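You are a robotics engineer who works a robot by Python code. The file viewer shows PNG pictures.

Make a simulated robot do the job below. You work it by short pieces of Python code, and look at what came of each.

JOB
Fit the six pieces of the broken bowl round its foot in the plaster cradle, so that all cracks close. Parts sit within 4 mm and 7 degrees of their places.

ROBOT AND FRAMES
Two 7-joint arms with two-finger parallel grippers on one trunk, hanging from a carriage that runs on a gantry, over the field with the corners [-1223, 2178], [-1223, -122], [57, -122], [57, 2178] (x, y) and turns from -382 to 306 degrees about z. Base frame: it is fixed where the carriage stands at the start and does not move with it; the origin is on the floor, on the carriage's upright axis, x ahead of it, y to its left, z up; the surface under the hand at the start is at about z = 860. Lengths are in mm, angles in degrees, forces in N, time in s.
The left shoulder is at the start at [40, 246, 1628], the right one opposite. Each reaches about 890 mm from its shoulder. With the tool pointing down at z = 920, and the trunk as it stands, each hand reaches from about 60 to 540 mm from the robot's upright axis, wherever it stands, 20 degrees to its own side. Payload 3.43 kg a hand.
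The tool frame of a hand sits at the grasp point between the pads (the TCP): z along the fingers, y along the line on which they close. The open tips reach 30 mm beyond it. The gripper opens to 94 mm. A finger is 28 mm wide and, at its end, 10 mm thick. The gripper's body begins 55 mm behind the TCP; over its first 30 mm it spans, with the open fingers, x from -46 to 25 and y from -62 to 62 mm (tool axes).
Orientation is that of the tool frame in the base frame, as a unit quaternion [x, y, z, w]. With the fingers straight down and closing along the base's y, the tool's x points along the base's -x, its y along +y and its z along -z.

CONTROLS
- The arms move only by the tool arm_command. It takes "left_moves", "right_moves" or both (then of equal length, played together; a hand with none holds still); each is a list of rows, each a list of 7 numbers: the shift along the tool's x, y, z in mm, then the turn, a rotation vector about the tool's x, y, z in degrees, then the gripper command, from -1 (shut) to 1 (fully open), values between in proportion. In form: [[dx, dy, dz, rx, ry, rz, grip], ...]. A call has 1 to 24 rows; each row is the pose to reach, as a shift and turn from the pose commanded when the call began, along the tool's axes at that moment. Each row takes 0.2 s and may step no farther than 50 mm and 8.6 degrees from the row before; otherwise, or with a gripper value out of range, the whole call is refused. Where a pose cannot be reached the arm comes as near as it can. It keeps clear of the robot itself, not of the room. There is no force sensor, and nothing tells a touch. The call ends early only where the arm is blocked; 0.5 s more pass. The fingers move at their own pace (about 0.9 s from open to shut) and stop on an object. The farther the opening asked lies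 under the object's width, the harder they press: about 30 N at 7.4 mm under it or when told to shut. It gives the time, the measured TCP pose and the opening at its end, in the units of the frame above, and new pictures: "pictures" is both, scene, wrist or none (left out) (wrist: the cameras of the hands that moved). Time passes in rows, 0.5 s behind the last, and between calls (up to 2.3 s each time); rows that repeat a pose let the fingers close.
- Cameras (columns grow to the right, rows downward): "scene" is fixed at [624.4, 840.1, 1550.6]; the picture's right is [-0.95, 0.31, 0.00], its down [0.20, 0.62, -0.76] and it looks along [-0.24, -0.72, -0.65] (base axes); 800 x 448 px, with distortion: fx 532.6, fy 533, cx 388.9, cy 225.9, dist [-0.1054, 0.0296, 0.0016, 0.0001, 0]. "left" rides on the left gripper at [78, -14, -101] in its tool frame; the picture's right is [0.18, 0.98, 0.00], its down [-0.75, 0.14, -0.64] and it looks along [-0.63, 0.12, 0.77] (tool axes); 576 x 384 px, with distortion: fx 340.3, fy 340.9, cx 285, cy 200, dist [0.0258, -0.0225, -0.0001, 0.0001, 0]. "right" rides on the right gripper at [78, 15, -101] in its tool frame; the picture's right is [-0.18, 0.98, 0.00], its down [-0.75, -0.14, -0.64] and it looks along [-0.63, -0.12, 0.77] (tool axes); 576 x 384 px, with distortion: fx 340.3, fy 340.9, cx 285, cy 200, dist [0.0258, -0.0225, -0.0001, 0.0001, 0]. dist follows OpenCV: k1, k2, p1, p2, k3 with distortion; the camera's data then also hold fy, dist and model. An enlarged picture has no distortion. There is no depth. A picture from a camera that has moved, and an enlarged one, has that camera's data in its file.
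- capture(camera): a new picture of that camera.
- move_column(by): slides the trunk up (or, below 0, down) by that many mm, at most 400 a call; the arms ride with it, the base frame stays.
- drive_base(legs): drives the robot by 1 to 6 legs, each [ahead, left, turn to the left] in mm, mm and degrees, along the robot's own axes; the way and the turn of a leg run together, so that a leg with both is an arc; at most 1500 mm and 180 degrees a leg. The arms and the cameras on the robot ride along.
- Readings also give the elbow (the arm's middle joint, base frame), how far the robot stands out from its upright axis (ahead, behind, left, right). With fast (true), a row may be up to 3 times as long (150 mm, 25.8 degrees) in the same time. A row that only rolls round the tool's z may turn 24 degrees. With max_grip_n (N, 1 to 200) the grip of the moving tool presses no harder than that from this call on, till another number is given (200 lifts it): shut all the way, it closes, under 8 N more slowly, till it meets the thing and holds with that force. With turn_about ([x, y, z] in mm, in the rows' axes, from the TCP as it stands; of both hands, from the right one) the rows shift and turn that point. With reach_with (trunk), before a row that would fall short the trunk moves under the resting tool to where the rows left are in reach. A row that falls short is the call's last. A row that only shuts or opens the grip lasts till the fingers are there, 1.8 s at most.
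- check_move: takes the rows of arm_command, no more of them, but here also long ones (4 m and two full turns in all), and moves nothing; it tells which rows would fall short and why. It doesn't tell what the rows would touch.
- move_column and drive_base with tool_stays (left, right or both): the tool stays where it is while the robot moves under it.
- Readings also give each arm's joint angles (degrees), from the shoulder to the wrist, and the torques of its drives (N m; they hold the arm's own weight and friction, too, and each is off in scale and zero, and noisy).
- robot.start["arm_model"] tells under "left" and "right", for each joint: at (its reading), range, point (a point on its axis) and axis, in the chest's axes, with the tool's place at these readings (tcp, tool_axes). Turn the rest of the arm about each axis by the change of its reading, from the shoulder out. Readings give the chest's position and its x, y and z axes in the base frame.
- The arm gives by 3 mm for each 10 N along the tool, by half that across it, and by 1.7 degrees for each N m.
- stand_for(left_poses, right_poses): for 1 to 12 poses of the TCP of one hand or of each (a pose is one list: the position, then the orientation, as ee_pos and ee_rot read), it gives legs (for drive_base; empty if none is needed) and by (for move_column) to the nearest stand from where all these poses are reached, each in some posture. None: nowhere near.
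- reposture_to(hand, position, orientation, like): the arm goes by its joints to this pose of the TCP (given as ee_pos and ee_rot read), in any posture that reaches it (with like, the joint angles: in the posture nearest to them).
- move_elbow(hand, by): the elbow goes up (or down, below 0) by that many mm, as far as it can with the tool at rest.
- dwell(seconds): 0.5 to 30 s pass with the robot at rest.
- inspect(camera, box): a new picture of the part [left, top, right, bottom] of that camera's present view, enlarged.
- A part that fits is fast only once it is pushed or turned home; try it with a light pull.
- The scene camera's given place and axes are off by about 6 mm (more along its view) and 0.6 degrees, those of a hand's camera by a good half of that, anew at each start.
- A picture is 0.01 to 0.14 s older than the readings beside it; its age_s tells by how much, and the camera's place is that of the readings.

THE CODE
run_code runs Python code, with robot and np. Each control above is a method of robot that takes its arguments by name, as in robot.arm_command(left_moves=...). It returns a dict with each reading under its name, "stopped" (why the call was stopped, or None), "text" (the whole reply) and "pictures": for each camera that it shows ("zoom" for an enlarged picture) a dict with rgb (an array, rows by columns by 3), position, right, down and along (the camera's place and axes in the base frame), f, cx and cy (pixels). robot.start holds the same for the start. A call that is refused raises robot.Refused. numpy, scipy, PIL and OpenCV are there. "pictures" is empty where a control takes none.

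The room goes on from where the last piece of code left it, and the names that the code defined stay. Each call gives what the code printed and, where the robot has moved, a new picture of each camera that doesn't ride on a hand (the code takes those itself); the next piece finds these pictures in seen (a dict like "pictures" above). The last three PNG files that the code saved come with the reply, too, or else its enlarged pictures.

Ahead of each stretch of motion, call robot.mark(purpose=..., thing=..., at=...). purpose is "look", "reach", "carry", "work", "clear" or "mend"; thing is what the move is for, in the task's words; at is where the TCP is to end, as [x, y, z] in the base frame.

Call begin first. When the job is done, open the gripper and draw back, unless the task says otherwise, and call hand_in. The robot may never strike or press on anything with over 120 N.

Request:
begin()

```text
The code runs in /workdir/runs/start0.
clock: 0.0
left_ee_pos: [266.4, 287.4, 1168.0]
left_ee_rot: [0.0, 1.0, 0.0, 0.0]
left_opening: 94.1
left_joint angles: [-27.7, -1.6, 6.2, 129.5, 7.1, -101.9, -13.2]
left_joint torques: [1.39, 0.6, 0.23, 8.86, -0.01, -0.02, 0.04]
left_elbow: [-88.9, 240.1, 1312.6]
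right_ee_pos: [459.0, 60.0, 1205.9]
right_ee_rot: [0.0, 1.0, 0.0, -0.001]
right_opening: 94.3
right_joint angles: [23.3, -10.8, -44.4, 80.2, 32.1, -106.8, 13.7]
right_joint torques: [14.97, -9.85, 1.67, 9.44, -0.08, -0.13, 0.01]
right_elbow: [192.3, -160.3, 1336.5]
trunk travel left (down, up): [-781.0, 0.0]
robot x, y, heading: [0.9, -0.1, 0.0]
stands out: [506.0, 155.0, 350.0, 313.0]
chest position: [-0.4, 0.3, 1627.2]
chest axes: [[1.0, 0.0, 0.0], [0.0, 1.0, 0.0], [0.0, 0.0, 1.0]]
at 0 s; pictures: scene
```

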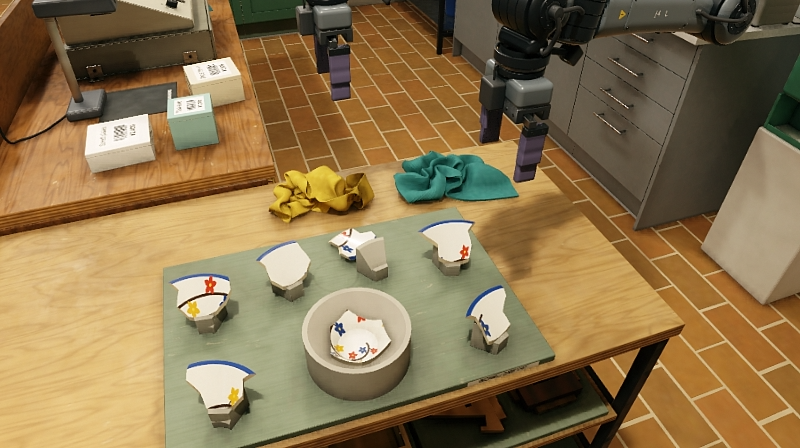

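```python
import json
print(robot.start.keys())
for k,v in robot.start.items():
    if k not in ('pictures','text'): print(k, v)
p=robot.start['pictures']['scene']
print({k:v for k,v in p.items() if k!='rgb'})
z1=robot.inspect(camera='scene',box=[150,200,550,448])
print(z1['text'])
print({k:v for k,v in z1['pictures']['zoom'].items() if k!='rgb'}, z1['pictures']['zoom']['rgb'].shape)
```

```text
dict_keys(['stopped', 'text', 'clock', 'left_ee_pos', 'left_ee_rot', 'left_opening', 'left_joint angles', 'left_joint torques', 'left_elbow', 'right_ee_pos', 'right_ee_rot', 'right_opening', 'right_joint angles', 'right_joint torques', 'right_elbow', 'trunk travel left (down, up)', 'robot x, y, heading', 'stands out', 'chest position', 'chest axes', 'pictures', 'arm_model'])
stopped None
clock 0.0
left_ee_pos [266.4, 287.4, 1168.0]
left_ee_rot [0.0, 1.0, 0.0, 0.0]
left_opening 94.1
left_joint angles [-27.7, -1.6, 6.2, 129.5, 7.1, -101.9, -13.2]
left_joint torques [1.39, 0.6, 0.23, 8.86, -0.01, -0.02, 0.04]
left_elbow [-88.9, 240.1, 1312.6]
right_ee_pos [459.0, 60.0, 1205.9]
right_ee_rot [0.0, 1.0, 0.0, -0.001]
right_opening 94.3
right_joint angles [23.3, -10.8, -44.4, 80.2, 32.1, -106.8, 13.7]
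right_joint torques [14.97, -9.85, 1.67, 9.44, -0.08, -0.13, 0.01]
right_elbow [192.3, -160.3, 1336.5]
trunk travel left (down, up) [-781.0, 0.0]
robot x, y, heading [0.9, -0.1, 0.0]
stands out [506.0, 155.0, 350.0, 313.0]
chest position [-0.4, 0.3, 1627.2]
chest axes [[1.0, 0.0, 0.0], [0.0, 1.0, 0.0], [0.0, 0.0, 1.0]]
arm_model {'left': {'at': [-27.71, -1.63, 6.23, 129.54, 7.09, -101.91, -13.22], 'range': [[-66.0, 170.0], [-23.0, 147.0], [-147.0, 147.0], [2.0, 144.0], [-84.0, 84.0], [-115.0, 115.0], [-172.0, 172.0]], 'point': [[40.0, 173.2, 0.0], [40.0, 246.2, 0.0], [-7.2, 243.3, -89.9], [-90.0, 240.0, -314.4], [191.8, 270.2, -287.0], [266.3, 287.7, -270.8], [266.3, 287.7, -325.8]], 'axis': [[0.0, -1.0, 0.0], [0.8853, 0.0, -0.4649], [0.4647, 0.0284, 0.885], [0.1092, -0.9937, -0.0255], [-0.201, -0.0472, 0.9785], [0.2285, -0.9735, 0.0], [-0.0001, 0.0, 1.0]], 'slides': [False, False, False, False, False, False, False], 'tcp': [266.3, 287.7, -460.8], 'tool_axes': [[-1.0, 0.0001, -0.0001], [0.0001, 1.0, 0.0], [0.0001, 0.0, -1.0]]}, 'right': {'at': [23.35, -10.85, -44.39, 80.2, 32.12, -106.79, 13.73], 'range': [[-66.0, 170.0], [-23.0, 147.0], [-147.0, 147.0], [2.0, 144.0], [-84.0, 84.0], [-115.0, 115.0], [-172.0, 172.0]], 'point': [[40.0, -173.2, 0.0], [40.0, -246.2, 0.0], [79.6, -227.1, -91.6], [190.8, -160.9, -292.8], [386.7, 41.9, -253.5], [459.4, 59.7, -230.9], [459.4, 59.6, -285.9]], 'axis': [[0.0, -1.0, 0.0], [-0.9181, 0.0, -0.3963], [0.3892, 0.1882, -0.9017], [0.6955, -0.7018, 0.1538], [0.2808, 0.0685, -0.9573], [0.2374, -0.9714, 0.0001], [0.0002, 0.0, -1.0]], 'slides': [False, False, False, False, False, False, False], 'tcp': [459.5, 59.6, -420.9], 'tool_axes': [[-1.0, -0.0001, -0.0002], [-0.0001, 1.0, 0.0], [0.0002, 0.0, -1.0]]}}
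{'position': array([ 624.4,  840.1, 1550.6]), 'right': array([-0.9504,  0.3109,  0.    ]), 'down': array([ 0.2016,  0.6161, -0.7615]), 'along': array([-0.2368, -0.7237, -0.6482]), 'f': 532.6, 'cx': 388.9, 'cy': 225.9, 'fy': 533.0, 'dist': array([-1.054e-01,  2.960e-02,  1.600e-03,  1.000e-04,  0.000e+00]), 'model': 'radial', 'age_s': 0.034}
1.75 times; it has an f, cx and cy of its own
{'position': array([ 624.4,  840.1, 1550.6]), 'right': array([-0.9504,  0.3109,  0.    ]), 'down': array([ 0.2016,  0.6161, -0.7615]), 'along': array([-0.2368, -0.7237, -0.6482]), 'f': 930.0, 'cx': 472.1, 'cy': 46.4, 'age_s': 0.034} (448, 800, 3)
at 0 s; pictures: 002_zoom.png
```

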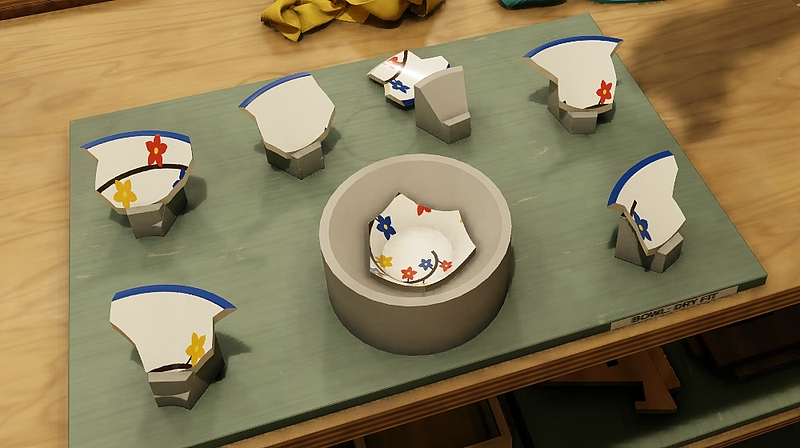

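```python
from PIL import Image
import cv2, os
Z={}
def zoom(name,cam,box):
    r=robot.inspect(camera=cam,box=box)
    Z[name]=r['pictures']['zoom']
    print(name,r['text'].split('\n')[0],Z[name]['f'],Z[name]['cx'],Z[name]['cy'],Z[name]['rgb'].shape)
    return Z[name]
def zc(name,u,v,w=134,h=75,cam='scene'):
    return zoom(name,cam,[int(u-w/2),int(v-h/2),int(u+w/2),int(v+h/2)])
zc('lie',358,252)
zc('foot',357,335)
zc('cradle',357,343,220,124)
for n in ['lie','foot','cradle']:
    Image.fromarray(Z[n]['rgb']).save(f'{n}.png')
print(os.getcwd(), os.listdir('.'))
```

```text
lie 5.95 times; it has an f, cx and cy of its own 3169.0 585.0 71.3 (448, 800, 3)
foot 5.87 times; it has an f, cx and cy of its own 3125.3 589.3 -417.7 (448, 800, 3)
cradle 3.53 times; it has an f, cx and cy of its own 1879.6 515.3 -194.7 (448, 800, 3)
/workdir/runs/start0 ['foot.png', 'now.json', '.link', 'lie.png', '.new', 'cradle.png', '.mark', '.shown', 'printed.txt', 'pics']
at 0 s; pictures: lie.png, foot.png, cradle.png
```

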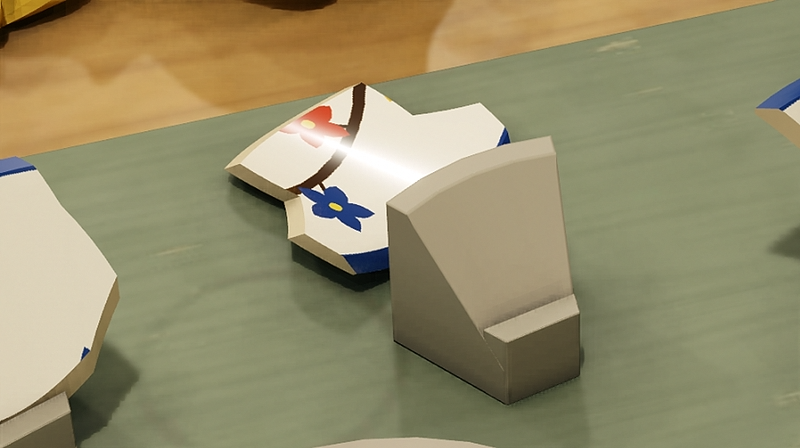

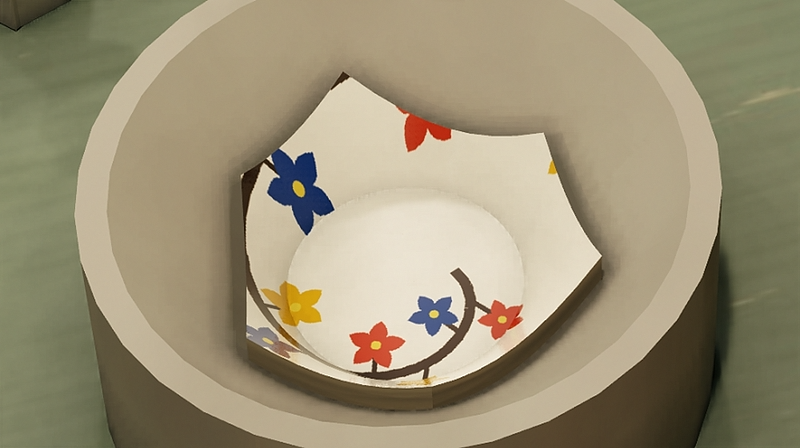

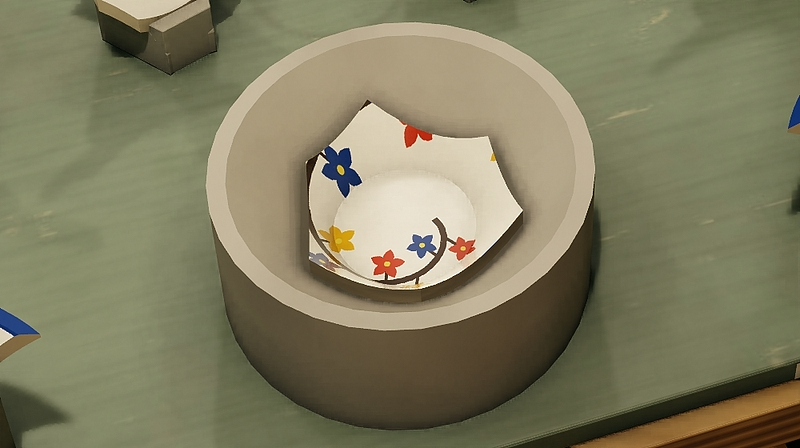

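```python
zc('A',205,302,143,80)
zc('B',287,270,134,75)
zc('C',449,247,134,75)
zc('D',487,320,134,75)
zc('E',220,394,143,80)
for n in 'ABC':
    Image.fromarray(Z[n]['rgb']).save(f'{n}.png')
```

```text
A 5.34 times; it has an f, cx and cy of its own 2843.7 1405.7 -190.7 (448, 800, 3)
B 5.88 times; it has an f, cx and cy of its own 3131.4 1005.4 -35.0 (448, 800, 3)
C 5.93 times; it has an f, cx and cy of its own 3158.4 40.7 101.4 (448, 800, 3)
D 5.83 times; it has an f, cx and cy of its own 3107.1 -180.0 -327.6 (448, 800, 3)
E 5.21 times; it has an f, cx and cy of its own 2774.4 1307.3 -672.6 (448, 800, 3)
at 0 s; pictures: A.png, B.png, C.png
```

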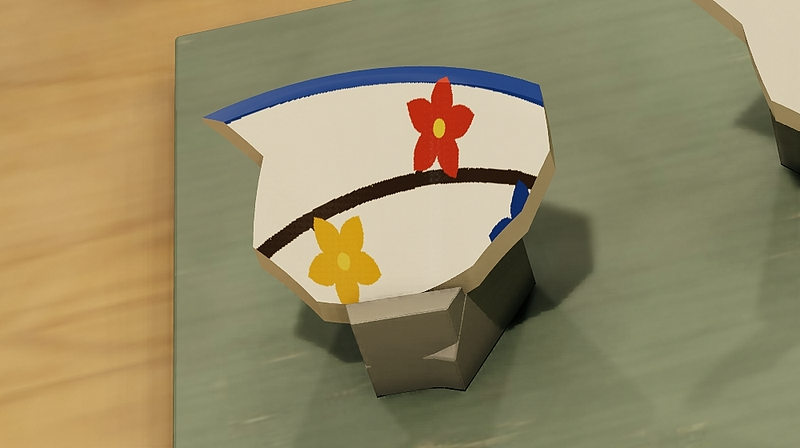

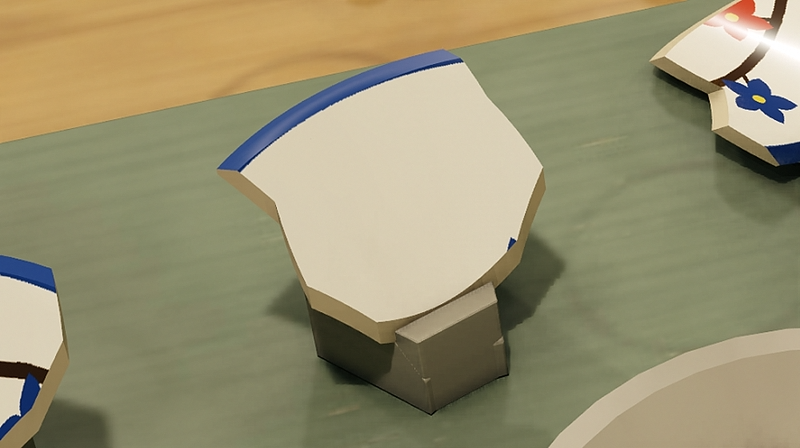

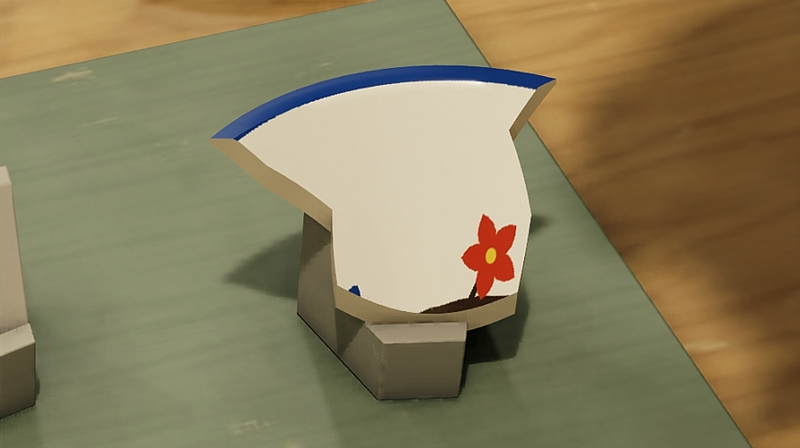

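```python
for n in 'DE':
    Image.fromarray(Z[n]['rgb']).save(f'{n}.png')
```

```text
at 0 s; pictures: D.png, E.png
```

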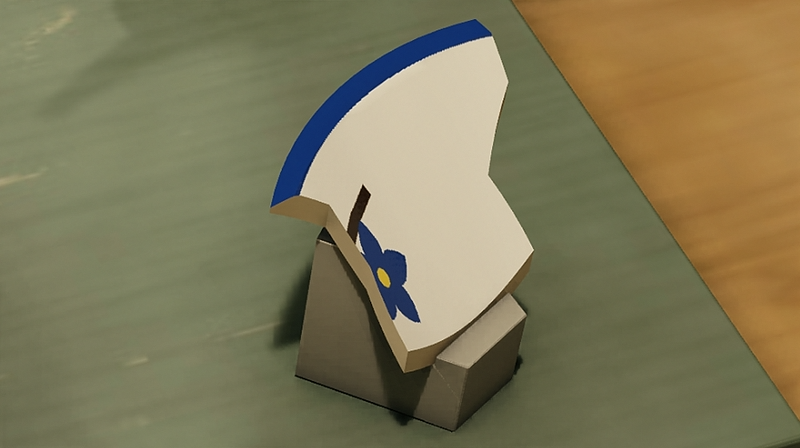

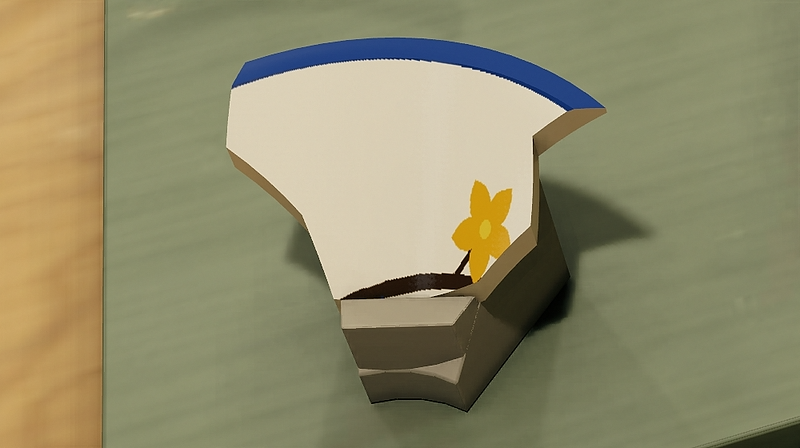

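```python
from scipy.spatial.transform import Rotation as Rot
def ray(p,uv):
    uv=np.atleast_2d(np.array(uv,float))
    fy=p.get('fy',p['f'])
    if 'dist' in p and p['dist'] is not None:
        K=np.array([[p['f'],0,p['cx']],[0,fy,p['cy']],[0,0,1]])
        xy=cv2.undistortPointsIter(uv.reshape(-1,1,2),K,np.array(p['dist']),None,None,(cv2.TERM_CRITERIA_COUNT|cv2.TERM_CRITERIA_EPS,50,1e-10)).reshape(-1,2)
    else:
        xy=np.c_[(uv[:,0]-p['cx'])/p['f'],(uv[:,1]-p['cy'])/fy]
    d=xy[:,:1]*p['right']+xy[:,1:]*p['down']+p['along']
    return d/np.linalg.norm(d,axis=1,keepdims=True)
def onz(p,uv,z):
    d=ray(p,uv); t=(z-p['position'][2])/d[:,2]
    return p['position']+d*t[:,None]
def proj(p,X):
    X=np.atleast_2d(X)-p['position']
    x=X@p['right']/(X@p['along']); y=X@p['down']/(X@p['along'])
    if 'dist' in p and p['dist'] is not None:
        k1,k2,p1,p2,k3=p['dist']; r2=x*x+y*y; s=1+k1*r2+k2*r2**2+k3*r2**3
        x,y=x*s+2*p1*x*y+p2*(r2+2*x*x), y*s+p1*(r2+2*y*y)+2*p2*x*y
    return np.c_[p['cx']+p['f']*x,p['cy']+p.get('fy',p['f'])*y]
np.set_printoptions(precision=2,suppress=True,linewidth=160)
S=robot.start['pictures']['scene']
print('mat corners',onz(S,[[163,268],[457,207],[554,357]],860))
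print('stands',onz(S,[[205,325],[290,292],[372,272],[450,267],[490,345],[228,420],[357,370],[350,245]],860))
L0=robot.capture(camera='left')['pictures']['left']
R0=robot.capture(camera='right')['pictures']['right']
print({k:v for k,v in L0.items() if k!='rgb'})
Image.fromarray(L0['rgb']).save('L0.png');Image.fromarray(R0['rgb']).save('R0.png')
```

```text
mat corners [[809.74  52.67 860.  ]
 [217.77  55.38 860.  ]
 [224.25 451.16 860.  ]]
stands [[741.74 215.14 860.  ]
 [592.48 184.87 860.  ]
 [441.45 182.22 860.  ]
 [301.61 214.55 860.  ]
 [309.88 397.37 860.  ]
 [722.08 402.21 860.  ]
 [523.82 376.1  860.  ]
 [460.7   99.57 860.  ]]
{'position': array([ 188.5,  273.3, 1268.2]), 'right': array([-0.18,  0.98,  0.  ]), 'down': array([0.75, 0.14, 0.64]), 'along': array([ 0.63,  0.12, -0.77]), 'f': 340.3, 'cx': 285.0, 'cy': 200.0, 'fy': 340.9, 'dist': array([ 0.03, -0.02, -0.  ,  0.  ,  0.  ]), 'model': 'radial', 'age_s': 0.029}
at 0 s; pictures: L0.png, R0.png
```

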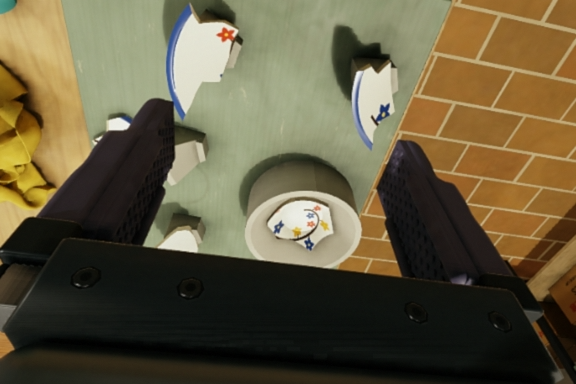

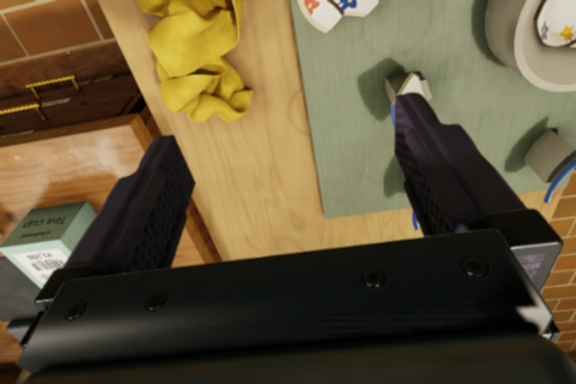

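```python
zoom('L0_cr','left',[225,165,381,269])
zoom('L0_C','left',[110,0,296,124])
zoom('L0_D','left',[290,48,452,156])
for n in ['L0_cr','L0_C','L0_D']:
    Image.fromarray(Z[n]['rgb']).save(f'{n}.png')
```

```text
L0_cr 3.70 times; it has an f, cx and cy of its own 1258.6 221.6 129.3 (384, 576, 3)
L0_C 3.11 times; it has an f, cx and cy of its own 1059.5 541.7 618.2 (384, 576, 3)
L0_D 3.57 times; it has an f, cx and cy of its own 1216.3 -17.9 540.0 (384, 576, 3)
at 0 s; pictures: L0_cr.png, L0_C.png, L0_D.png
```

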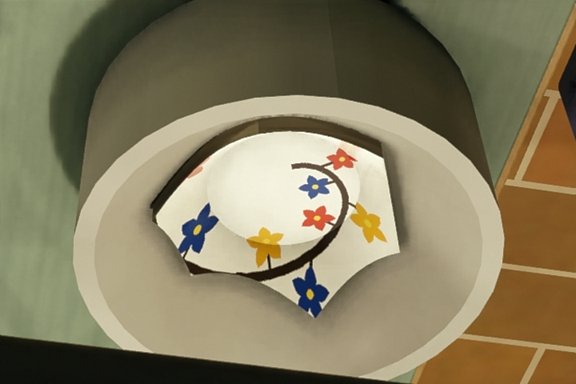

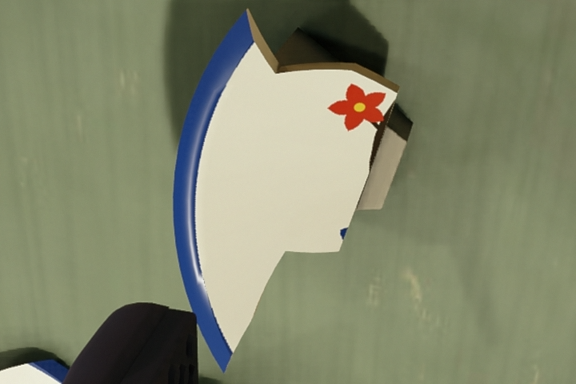

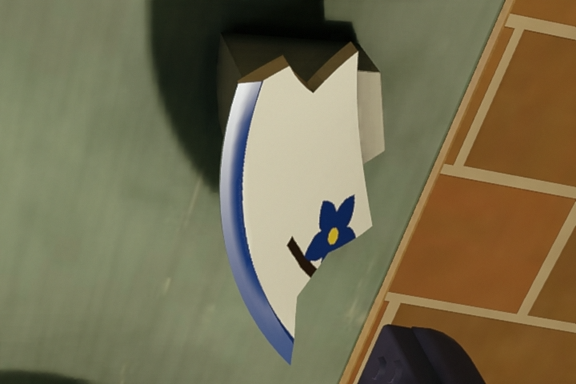

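```python
def tri(obs):
    A=np.zeros((3,3));b=np.zeros(3);rs=[]
    for p,uv in obs:
        d=ray(p,uv)[0];M=np.eye(3)-np.outer(d,d);A+=M;b+=M@p['position'];rs.append((M,p['position']))
    X=np.linalg.solve(A,b)
    return X,[np.linalg.norm(M@(X-o)) for M,o in rs]
foot=[('P1',(346,72),(152,208)),('P2',(544,133),(260,132)),('P3',(601,256),(383,157)),('P4',(433,388),(399,251)),('P5',(247,341),(317,318)),('P6',(242,175),(191,275)),
('blue',(299,188),(198,229)),('yel',(297,307),(266,245)),('red',(375,345),(318,218)),('sblue',(434,314),(315,187)),('red2',(501,320),(342,159))]
for n,a,b in foot:
    X,e=tri([(Z['foot'],a),(Z['L0_cr'],b)]);print(n,X,np.round(e,1))
Cp=[('rimL_out',(212,138),(225,373)),('rimL_in',(238,140),(231,352)),('L1',(332,209),(286,252)),('L2',(336,285),(339,251)),('Rb',(517,293),(397,92)),('R2',(531,213),(352,70)),('R1',(510,131),(277,72)),('rimR_in',(537,87),(253,42)),('rimR_out',(556,79),(247,9)),('flower',(491,256),(359,107))]
for n,a,b in Cp:
    X,e=tri([(Z['C'],a),(Z['L0_C'],b)]);print('C',n,X,np.round(e,1))
Dp=[('rimL_out',(271,209),(291,365)),('rimL_in',(300,195),(294,339)),('L1',(330,205),(297,297)),('Lb',(407,351),(372,226)),('Rb',(533,250),(358,51)),('R2',(489,176),(312,92)),('R1',(508,82),(290,66)),('rimR_in',(492,35),(261,81)),('rimR_out',(476,19),(238,83)),('flower',(384,277),(333,236))]
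for n,a,b in Dp:
    X,e=tri([(Z['D'],a),(Z['L0_D'],b)]);print('D',n,X,np.round(e,1))
```

```text
P1 [516.69 307.68 922.44] [0.6 0.6]
P2 [473.39 340.98 920.43] [0. 0.]
P3 [472.83 386.18 925.31] [0. 0.]
P4 [522.26 406.97 920.92] [0.4 0.4]
P5 [561.7  383.12 925.13] [0.4 0.4]
P6 [550.82 329.45 920.42] [0.6 0.6]
blue [536.35 329.35 909.13] [0.3 0.3]
yel [545.58 359.83 902.74] [1.2 1.2]
red [529.15 377.03 901.28] [0.1 0.1]
sblue [512.74 372.15 901.05] [0.4 0.4]
red2 [497.05 379.04 900.61] [0.2 0.2]
C rimL_out [364.31 202.22 952.48] [0.8 0.8]
C rimL_in [357.02 203.97 951.27] [0.9 0.9]
C L1 [331.05 216.1  927.24] [0.7 0.7]
C L2 [334.51 230.86 910.71] [0.4 0.4]
C Rb [282.49 244.94 904.74] [0.5 0.5]
C R2 [274.2  232.64 923.52] [0.3 0.3]
C R1 [274.32 214.   940.23] [0.5 0.5]
C rimR_in [265.01 209.66 951.42] [0.7 0.7]
C rimR_out [257.69 207.73 950.89] [0.4 0.4]
C flower [287.   234.41 911.75] [0.7 0.7]
D rimL_out [363.52 401.18 952.37] [0.1 0.1]
D rimL_in [354.8  399.1  952.15] [0. 0.]
D L1 [345.31 398.3  943.9 ] [0. 0.]
D Lb [332.6  424.73 912.56] [0.2 0.2]
D Rb [284.16 402.03 907.15] [0.2 0.2]
D R2 [292.54 387.75 923.95] [0.1 0.1]
D R1 [282.02 373.55 941.59] [0.2 0.2]
D rimR_in [283.98 364.72 951.32] [0.1 0.1]
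D rimR_out [285.51 358.81 951.86] [0. 0.]
D flower [333.16 409.48 924.02] [0.1 0.1]
at 0 s; pictures: none, as the robot has not moved
```

```python
from scipy.optimize import least_squares
def bluemask(p):
    im=p['rgb'].astype(float)
    return (im[...,2]>im[...,0]+25)&(im[...,2]>im[...,1]+12)
def fitcirc(P):
    A=np.c_[2*P[:,:2],np.ones(len(P))];s=np.linalg.lstsq(A,(P[:,:2]**2).sum(1),rcond=None)[0]
    r=np.sqrt(s[2]+s[0]**2+s[1]**2)
    f=least_squares(lambda x:np.hypot(P[:,0]-x[0],P[:,1]-x[1])-x[2],[s[0],s[1],r],loss='soft_l1',f_scale=0.3)
    return f.x,np.std(f.fun)
def topedge(p,u0,u1,vmax):
    m=bluemask(p);out=[]
    for u in range(u0,u1,3):
        vs=np.nonzero(m[:vmax,u])[0]
        if len(vs): out.append((u,vs[0]-0.5))
    return np.array(out)
RIM={}
for n,(u0,u1,vm) in dict(A=(212,535,125),B=(225,440,180),C=(218,548,145),D=(276,470,212),E=(250,598,115)).items():
    e=topedge(Z[n],u0,u1,vm);RIM[n]=e
    P=onz(Z[n],e,951.5)
    print(n,len(e),fitcirc(P))
# cradle rim
def fit_circ_z(views):
    def res(x):
        return np.concatenate([np.hypot(*(onz(p,uv,x[3])[:,:2]-x[:2]).T)-x[2] for p,uv in views])
    f=least_squares(res,[517,358,75,940]);return f.x,np.std(f.fun)
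print(fit_circ_z([(Z['cradle'],[(206,185),(400,22),(595,165),(400,330),(250,280),(550,272),(260,72),(540,68)]),(Z['L0_cr'],[(73,255),(300,95),(504,250),(150,141),(440,144),(125,351),(450,355)])]))
print(fit_circ_z([(Z['cradle'],[(225,183),(400,35),(577,165),(400,312)]),(Z['L0_cr'],[(94,255),(300,112),(484,250)])]))
Image.fromarray(cv2.resize(Z['cradle']['rgb'],None,fx=2,fy=2,interpolation=cv2.INTER_CUBIC)).save('c2.png')
zoom('R0_F','right',[280,0,400,80])
Image.fromarray(Z['R0_F']['rgb']).save('R0_F.png')
zoom('L0_F','left',[70,90,230,200])
Image.fromarray(Z['L0_F']['rgb']).save('L0_F.png')
```

```text
A 108 (array([744.82, 277.62,  90.42]), np.float64(0.10932413057878636))
B 72 (array([572.79, 243.79,  87.16]), np.float64(0.1148764258331183))
C 110 (array([315.6 , 277.74,  90.03]), np.float64(0.14180833585659924))
D 65 (array([287.19, 448.62,  90.33]), np.float64(0.06322728342829294))
E 116 (array([743.2 , 451.39,  90.8 ]), np.float64(0.08510036668119893))
(array([517.34, 361.2 ,  79.35, 942.87]), np.float64(1.2706167838729958))
(array([516.12, 360.06,  71.63, 941.19]), np.float64(0.4060589061356438))
R0_F 4.82 times; it has an f, cx and cy of its own 1640.6 24.0 957.7 (384, 576, 3)
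L0_F 3.51 times; it has an f, cx and cy of its own 1193.8 758.8 383.9 (384, 576, 3)
at 0 s; pictures: c2.png, R0_F.png, L0_F.png
```

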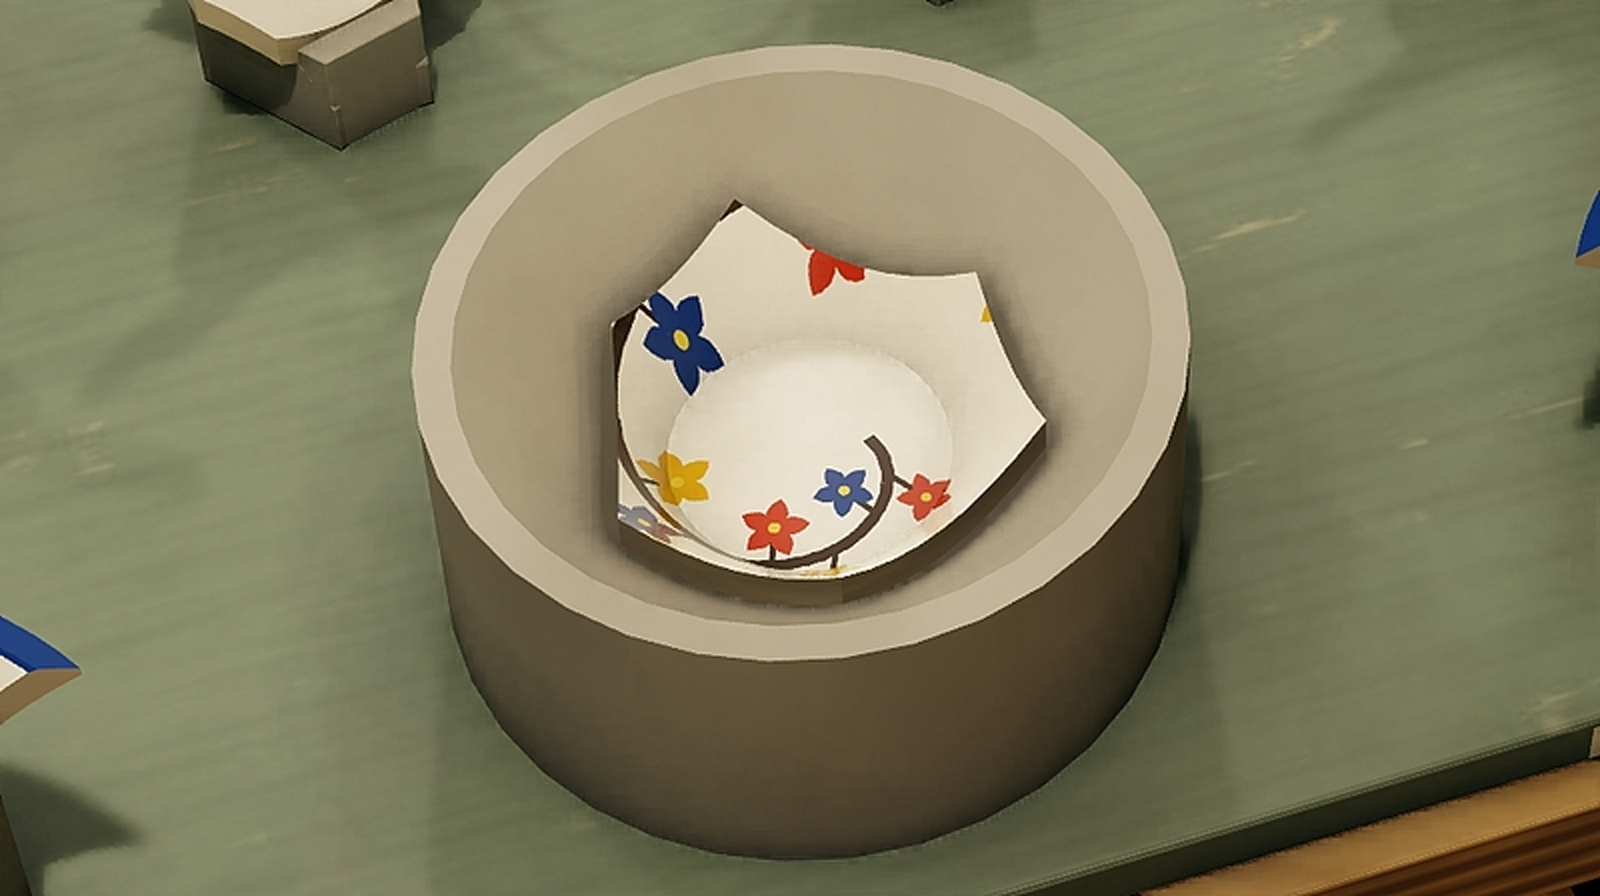

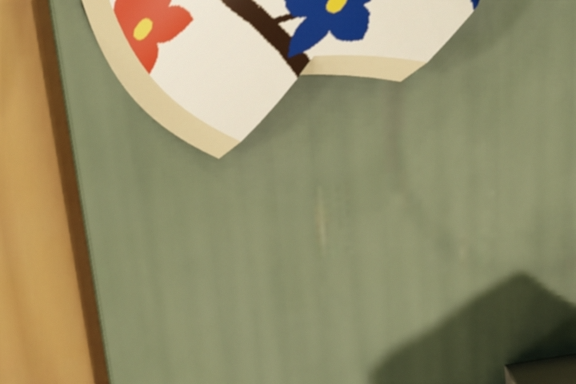

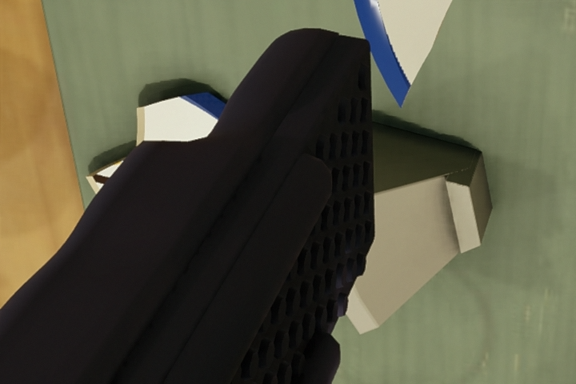

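```python
from PIL import ImageDraw
def grid(p,box,name,k=3,step=20,pts=None,lines=None):
    im=p['rgb'] if isinstance(p,dict) else p
    l,t,r,b=box
    c=Image.fromarray(im).crop(box).resize(((r-l)*k,(b-t)*k),Image.BICUBIC)
    d=ImageDraw.Draw(c)
    if step:
        for u in range((l//step+1)*step,r,step):
            d.line([((u-l+.5)*k,0),((u-l+.5)*k,8)],fill=(255,255,0));d.text(((u-l+.5)*k-8,9),str(u),fill=(255,255,0))
            for v in range((t//step+1)*step,b,step):
                x,y=(u-l+.5)*k,(v-t+.5)*k
                d.point([(x,y),(x+1,y),(x-1,y),(x,y+1),(x,y-1)],fill=(255,0,255))
        for v in range((t//step+1)*step,b,step):
            d.line([(0,(v-t+.5)*k),(8,(v-t+.5)*k)],fill=(255,255,0));d.text((10,(v-t+.5)*k-5),str(v),fill=(255,255,0))
    if pts is not None:
        for u,v in pts:
            x,y=(u-l+.5)*k,(v-t+.5)*k;d.ellipse([x-3,y-3,x+3,y+3],outline=(255,0,0))
    if lines is not None:
        for L,col in lines:
            d.line([((u-l+.5)*k,(v-t+.5)*k) for u,v in L],fill=col,width=1)
    if name: c.save(name)
    return c
grid(Z['A'],(190,50,570,410),'gA.png')
grid(Z['B'],(200,30,570,420),'gB.png')
grid(Z['E'],(210,25,620,420),'gE.png')
```

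```text
at 0 s; pictures: gA.png, gB.png, gE.png
```

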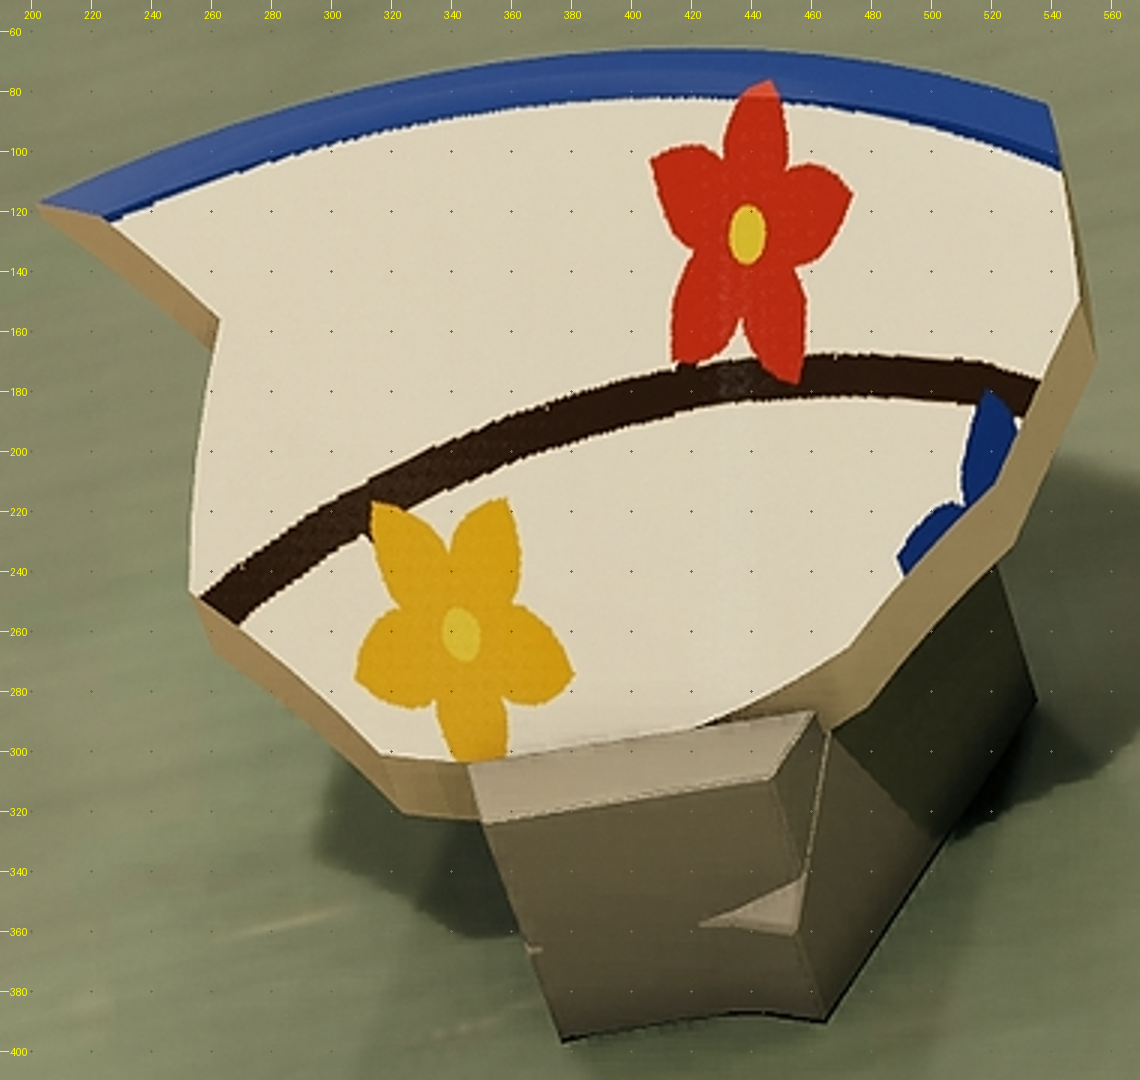

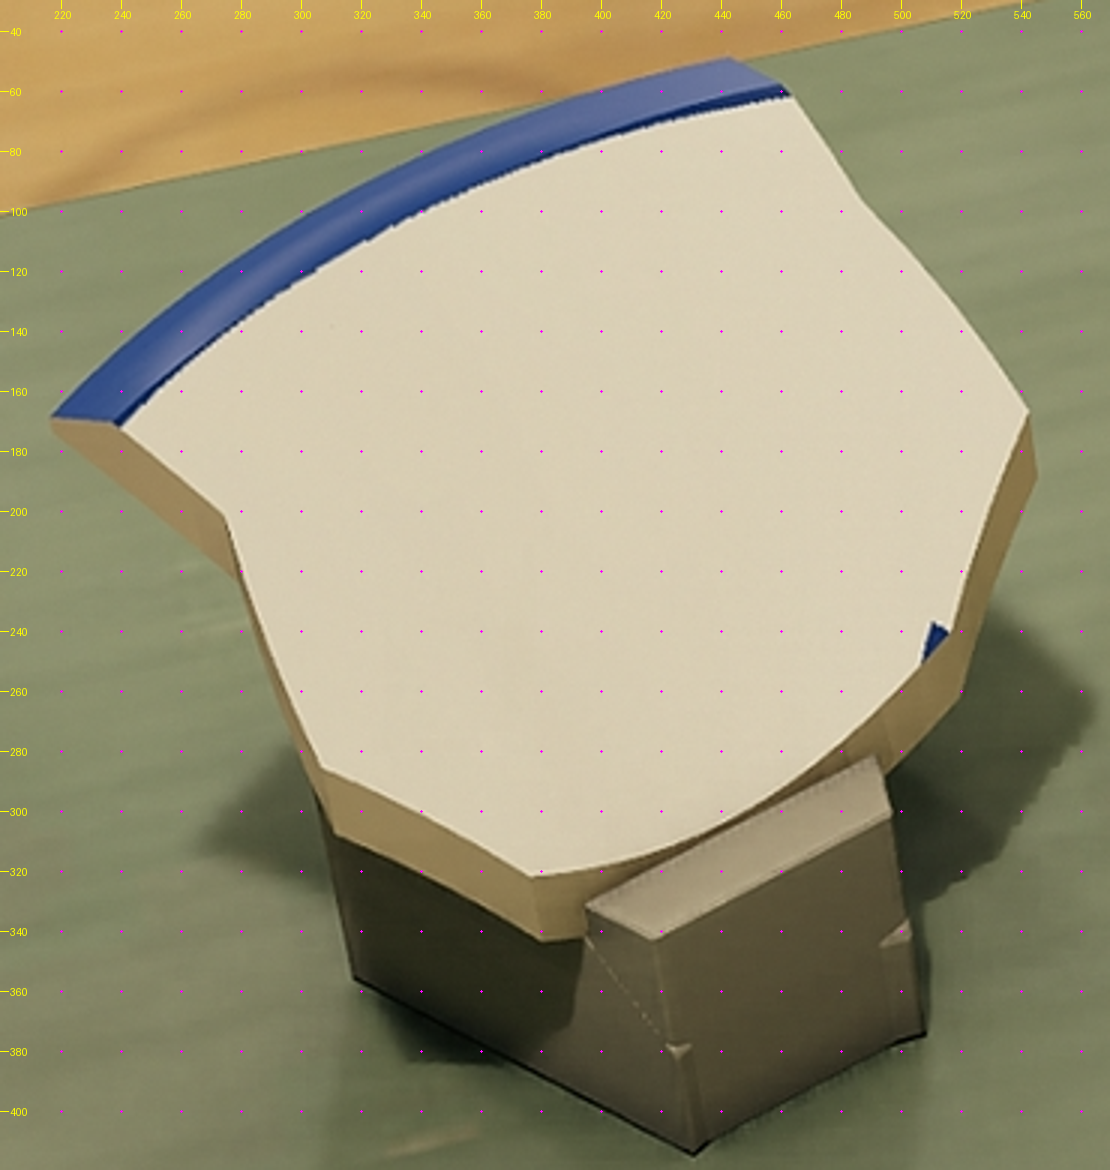

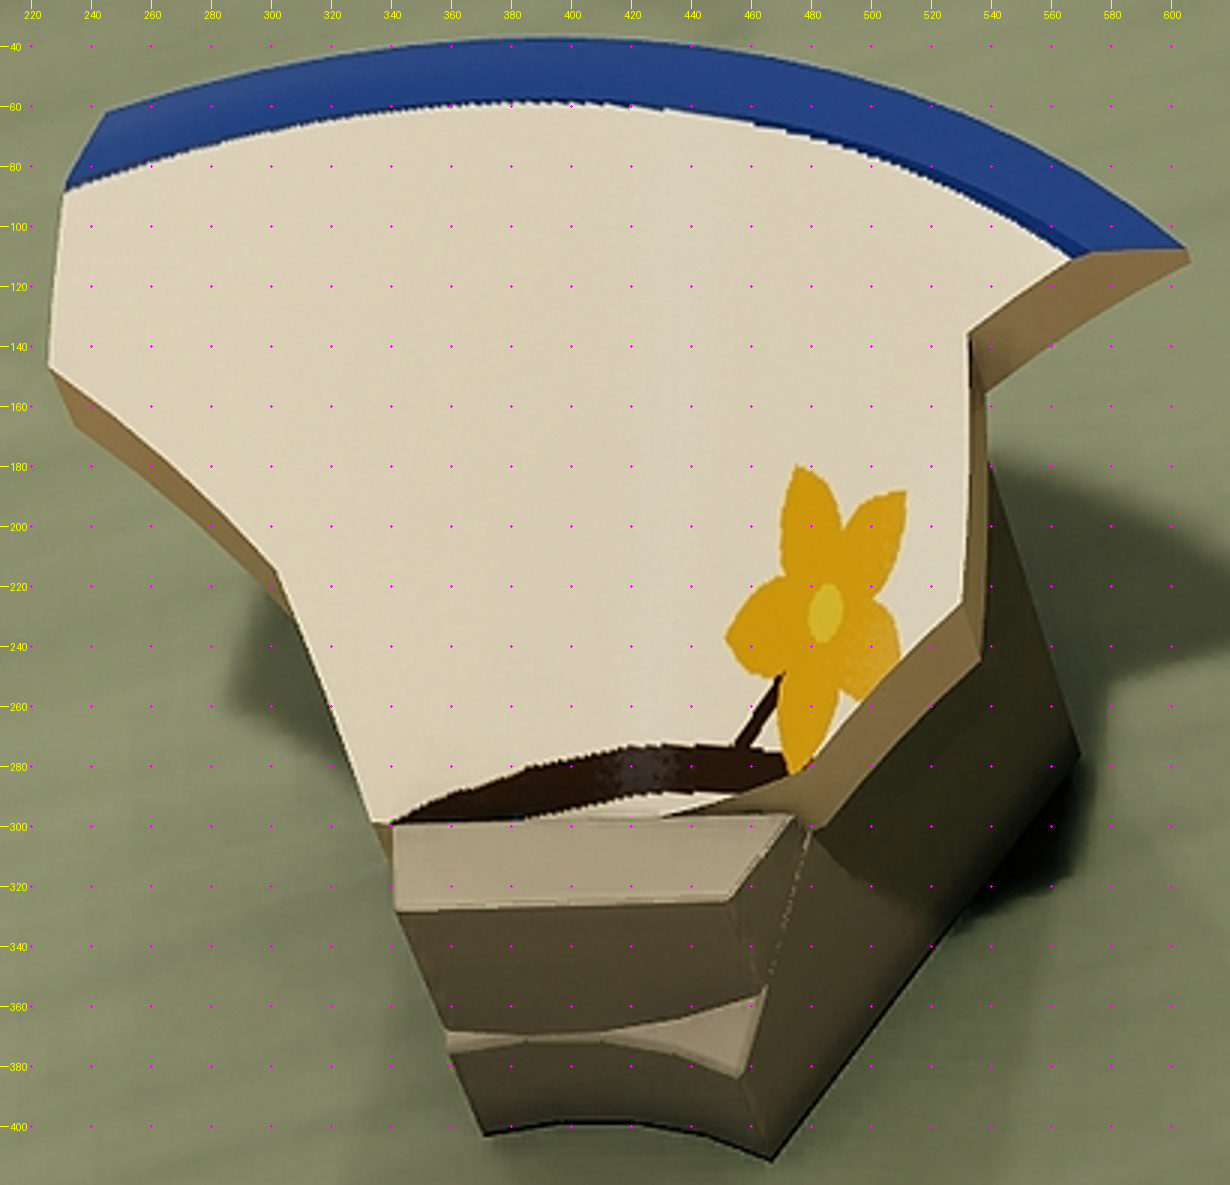

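```python
grid(Z['C'],(200,50,570,410),'gC.png')
grid(Z['D'],(255,10,550,440),'gD.png')
grid(Z['lie'],(210,70,600,415),'gF.png')
```

```text
at 0 s; pictures: gC.png, gD.png, gF.png
```

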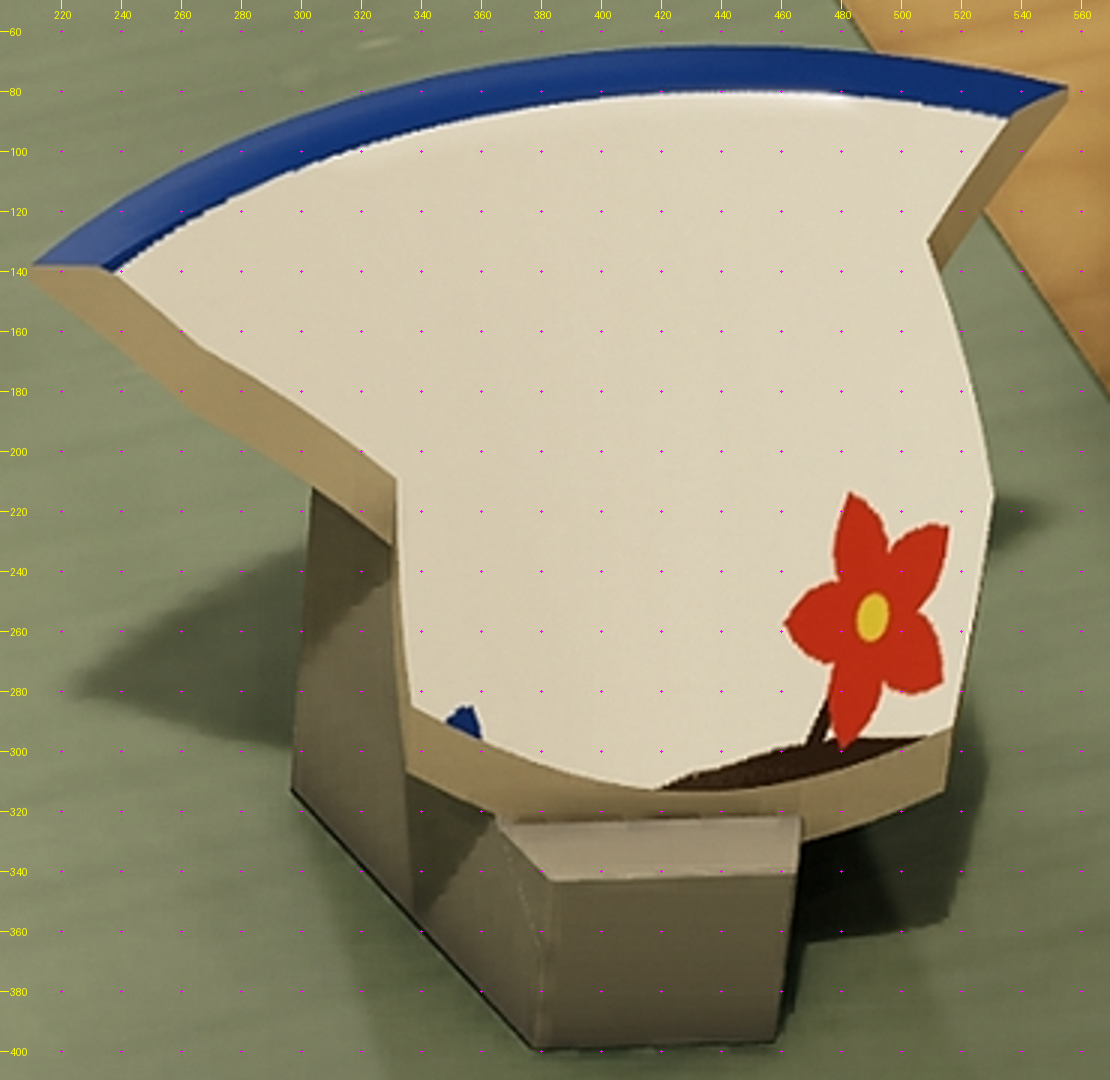

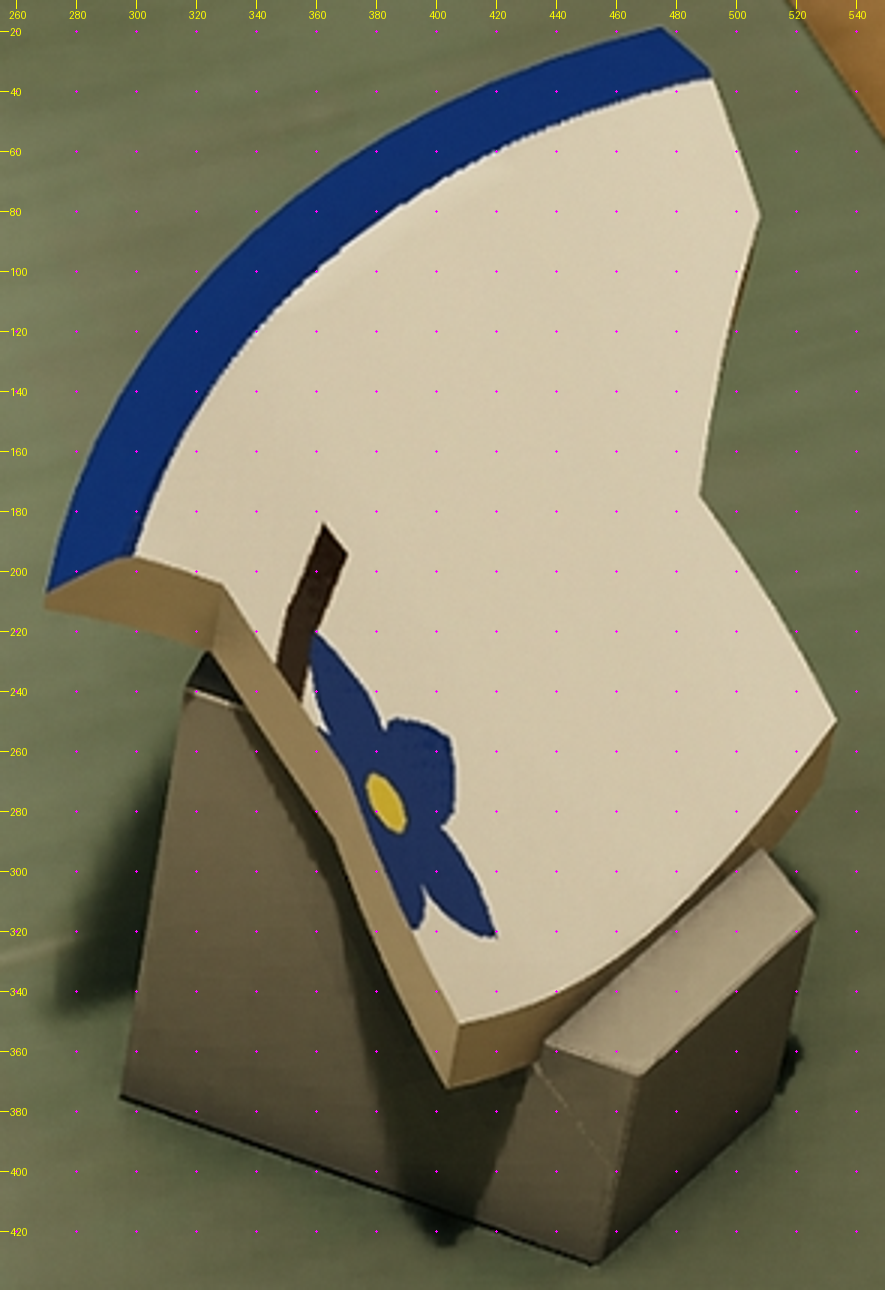

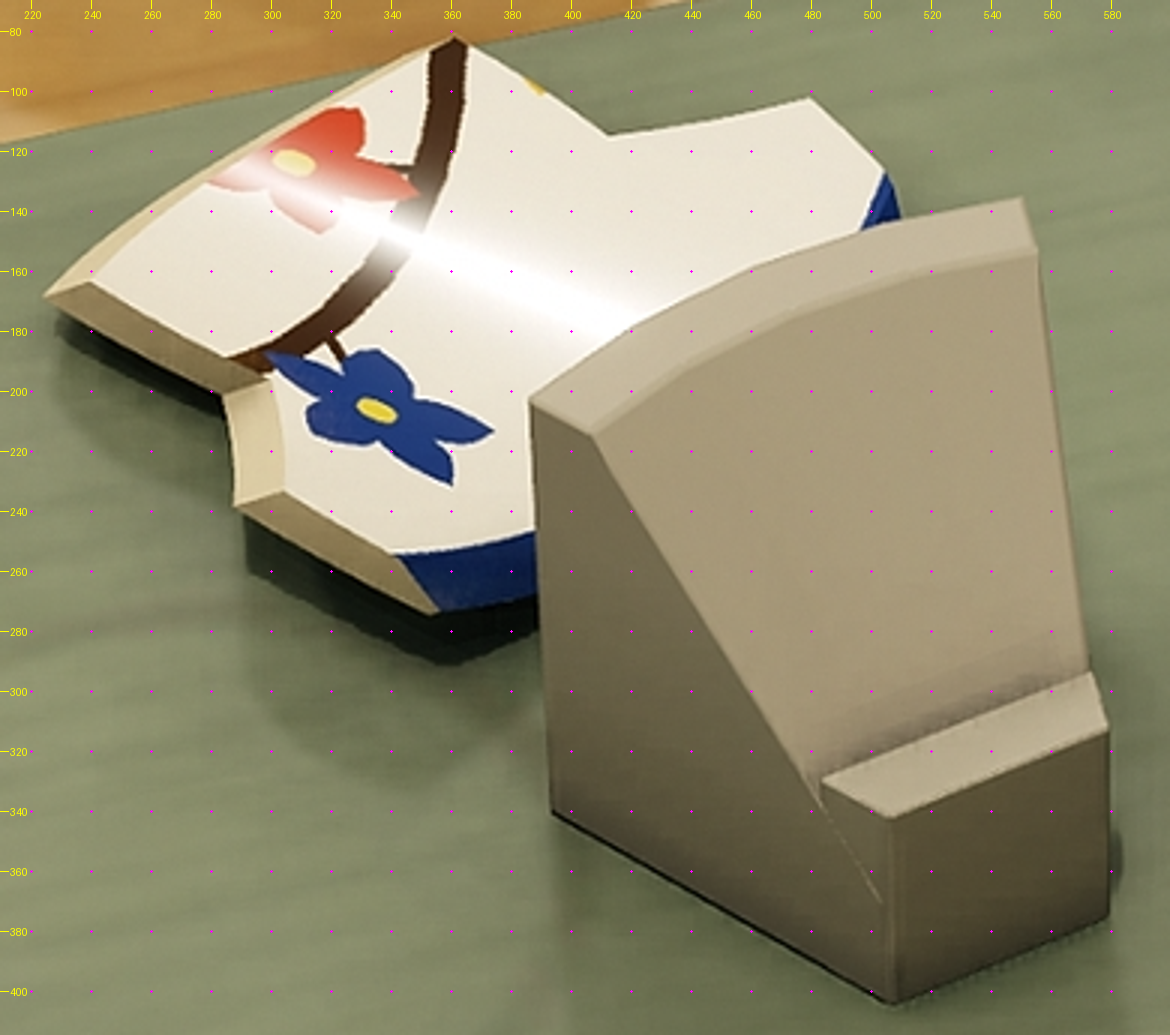

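```python
grid(Z['foot'],(225,55,620,425),'g1.png')
grid(Z['L0_cr'],(135,100,420,335),'g2.png',k=4)
a=grid(Z['L0_C'],(160,0,430,384),None);b=grid(Z['L0_D'],(205,25,400,384),None)
c=Image.new('RGB',(a.width+b.width,a.height));c.paste(a,(0,0));c.paste(b,(a.width,0));c.save('g3.png')
```

```text
at 0 s; pictures: g1.png, g2.png, g3.png
```

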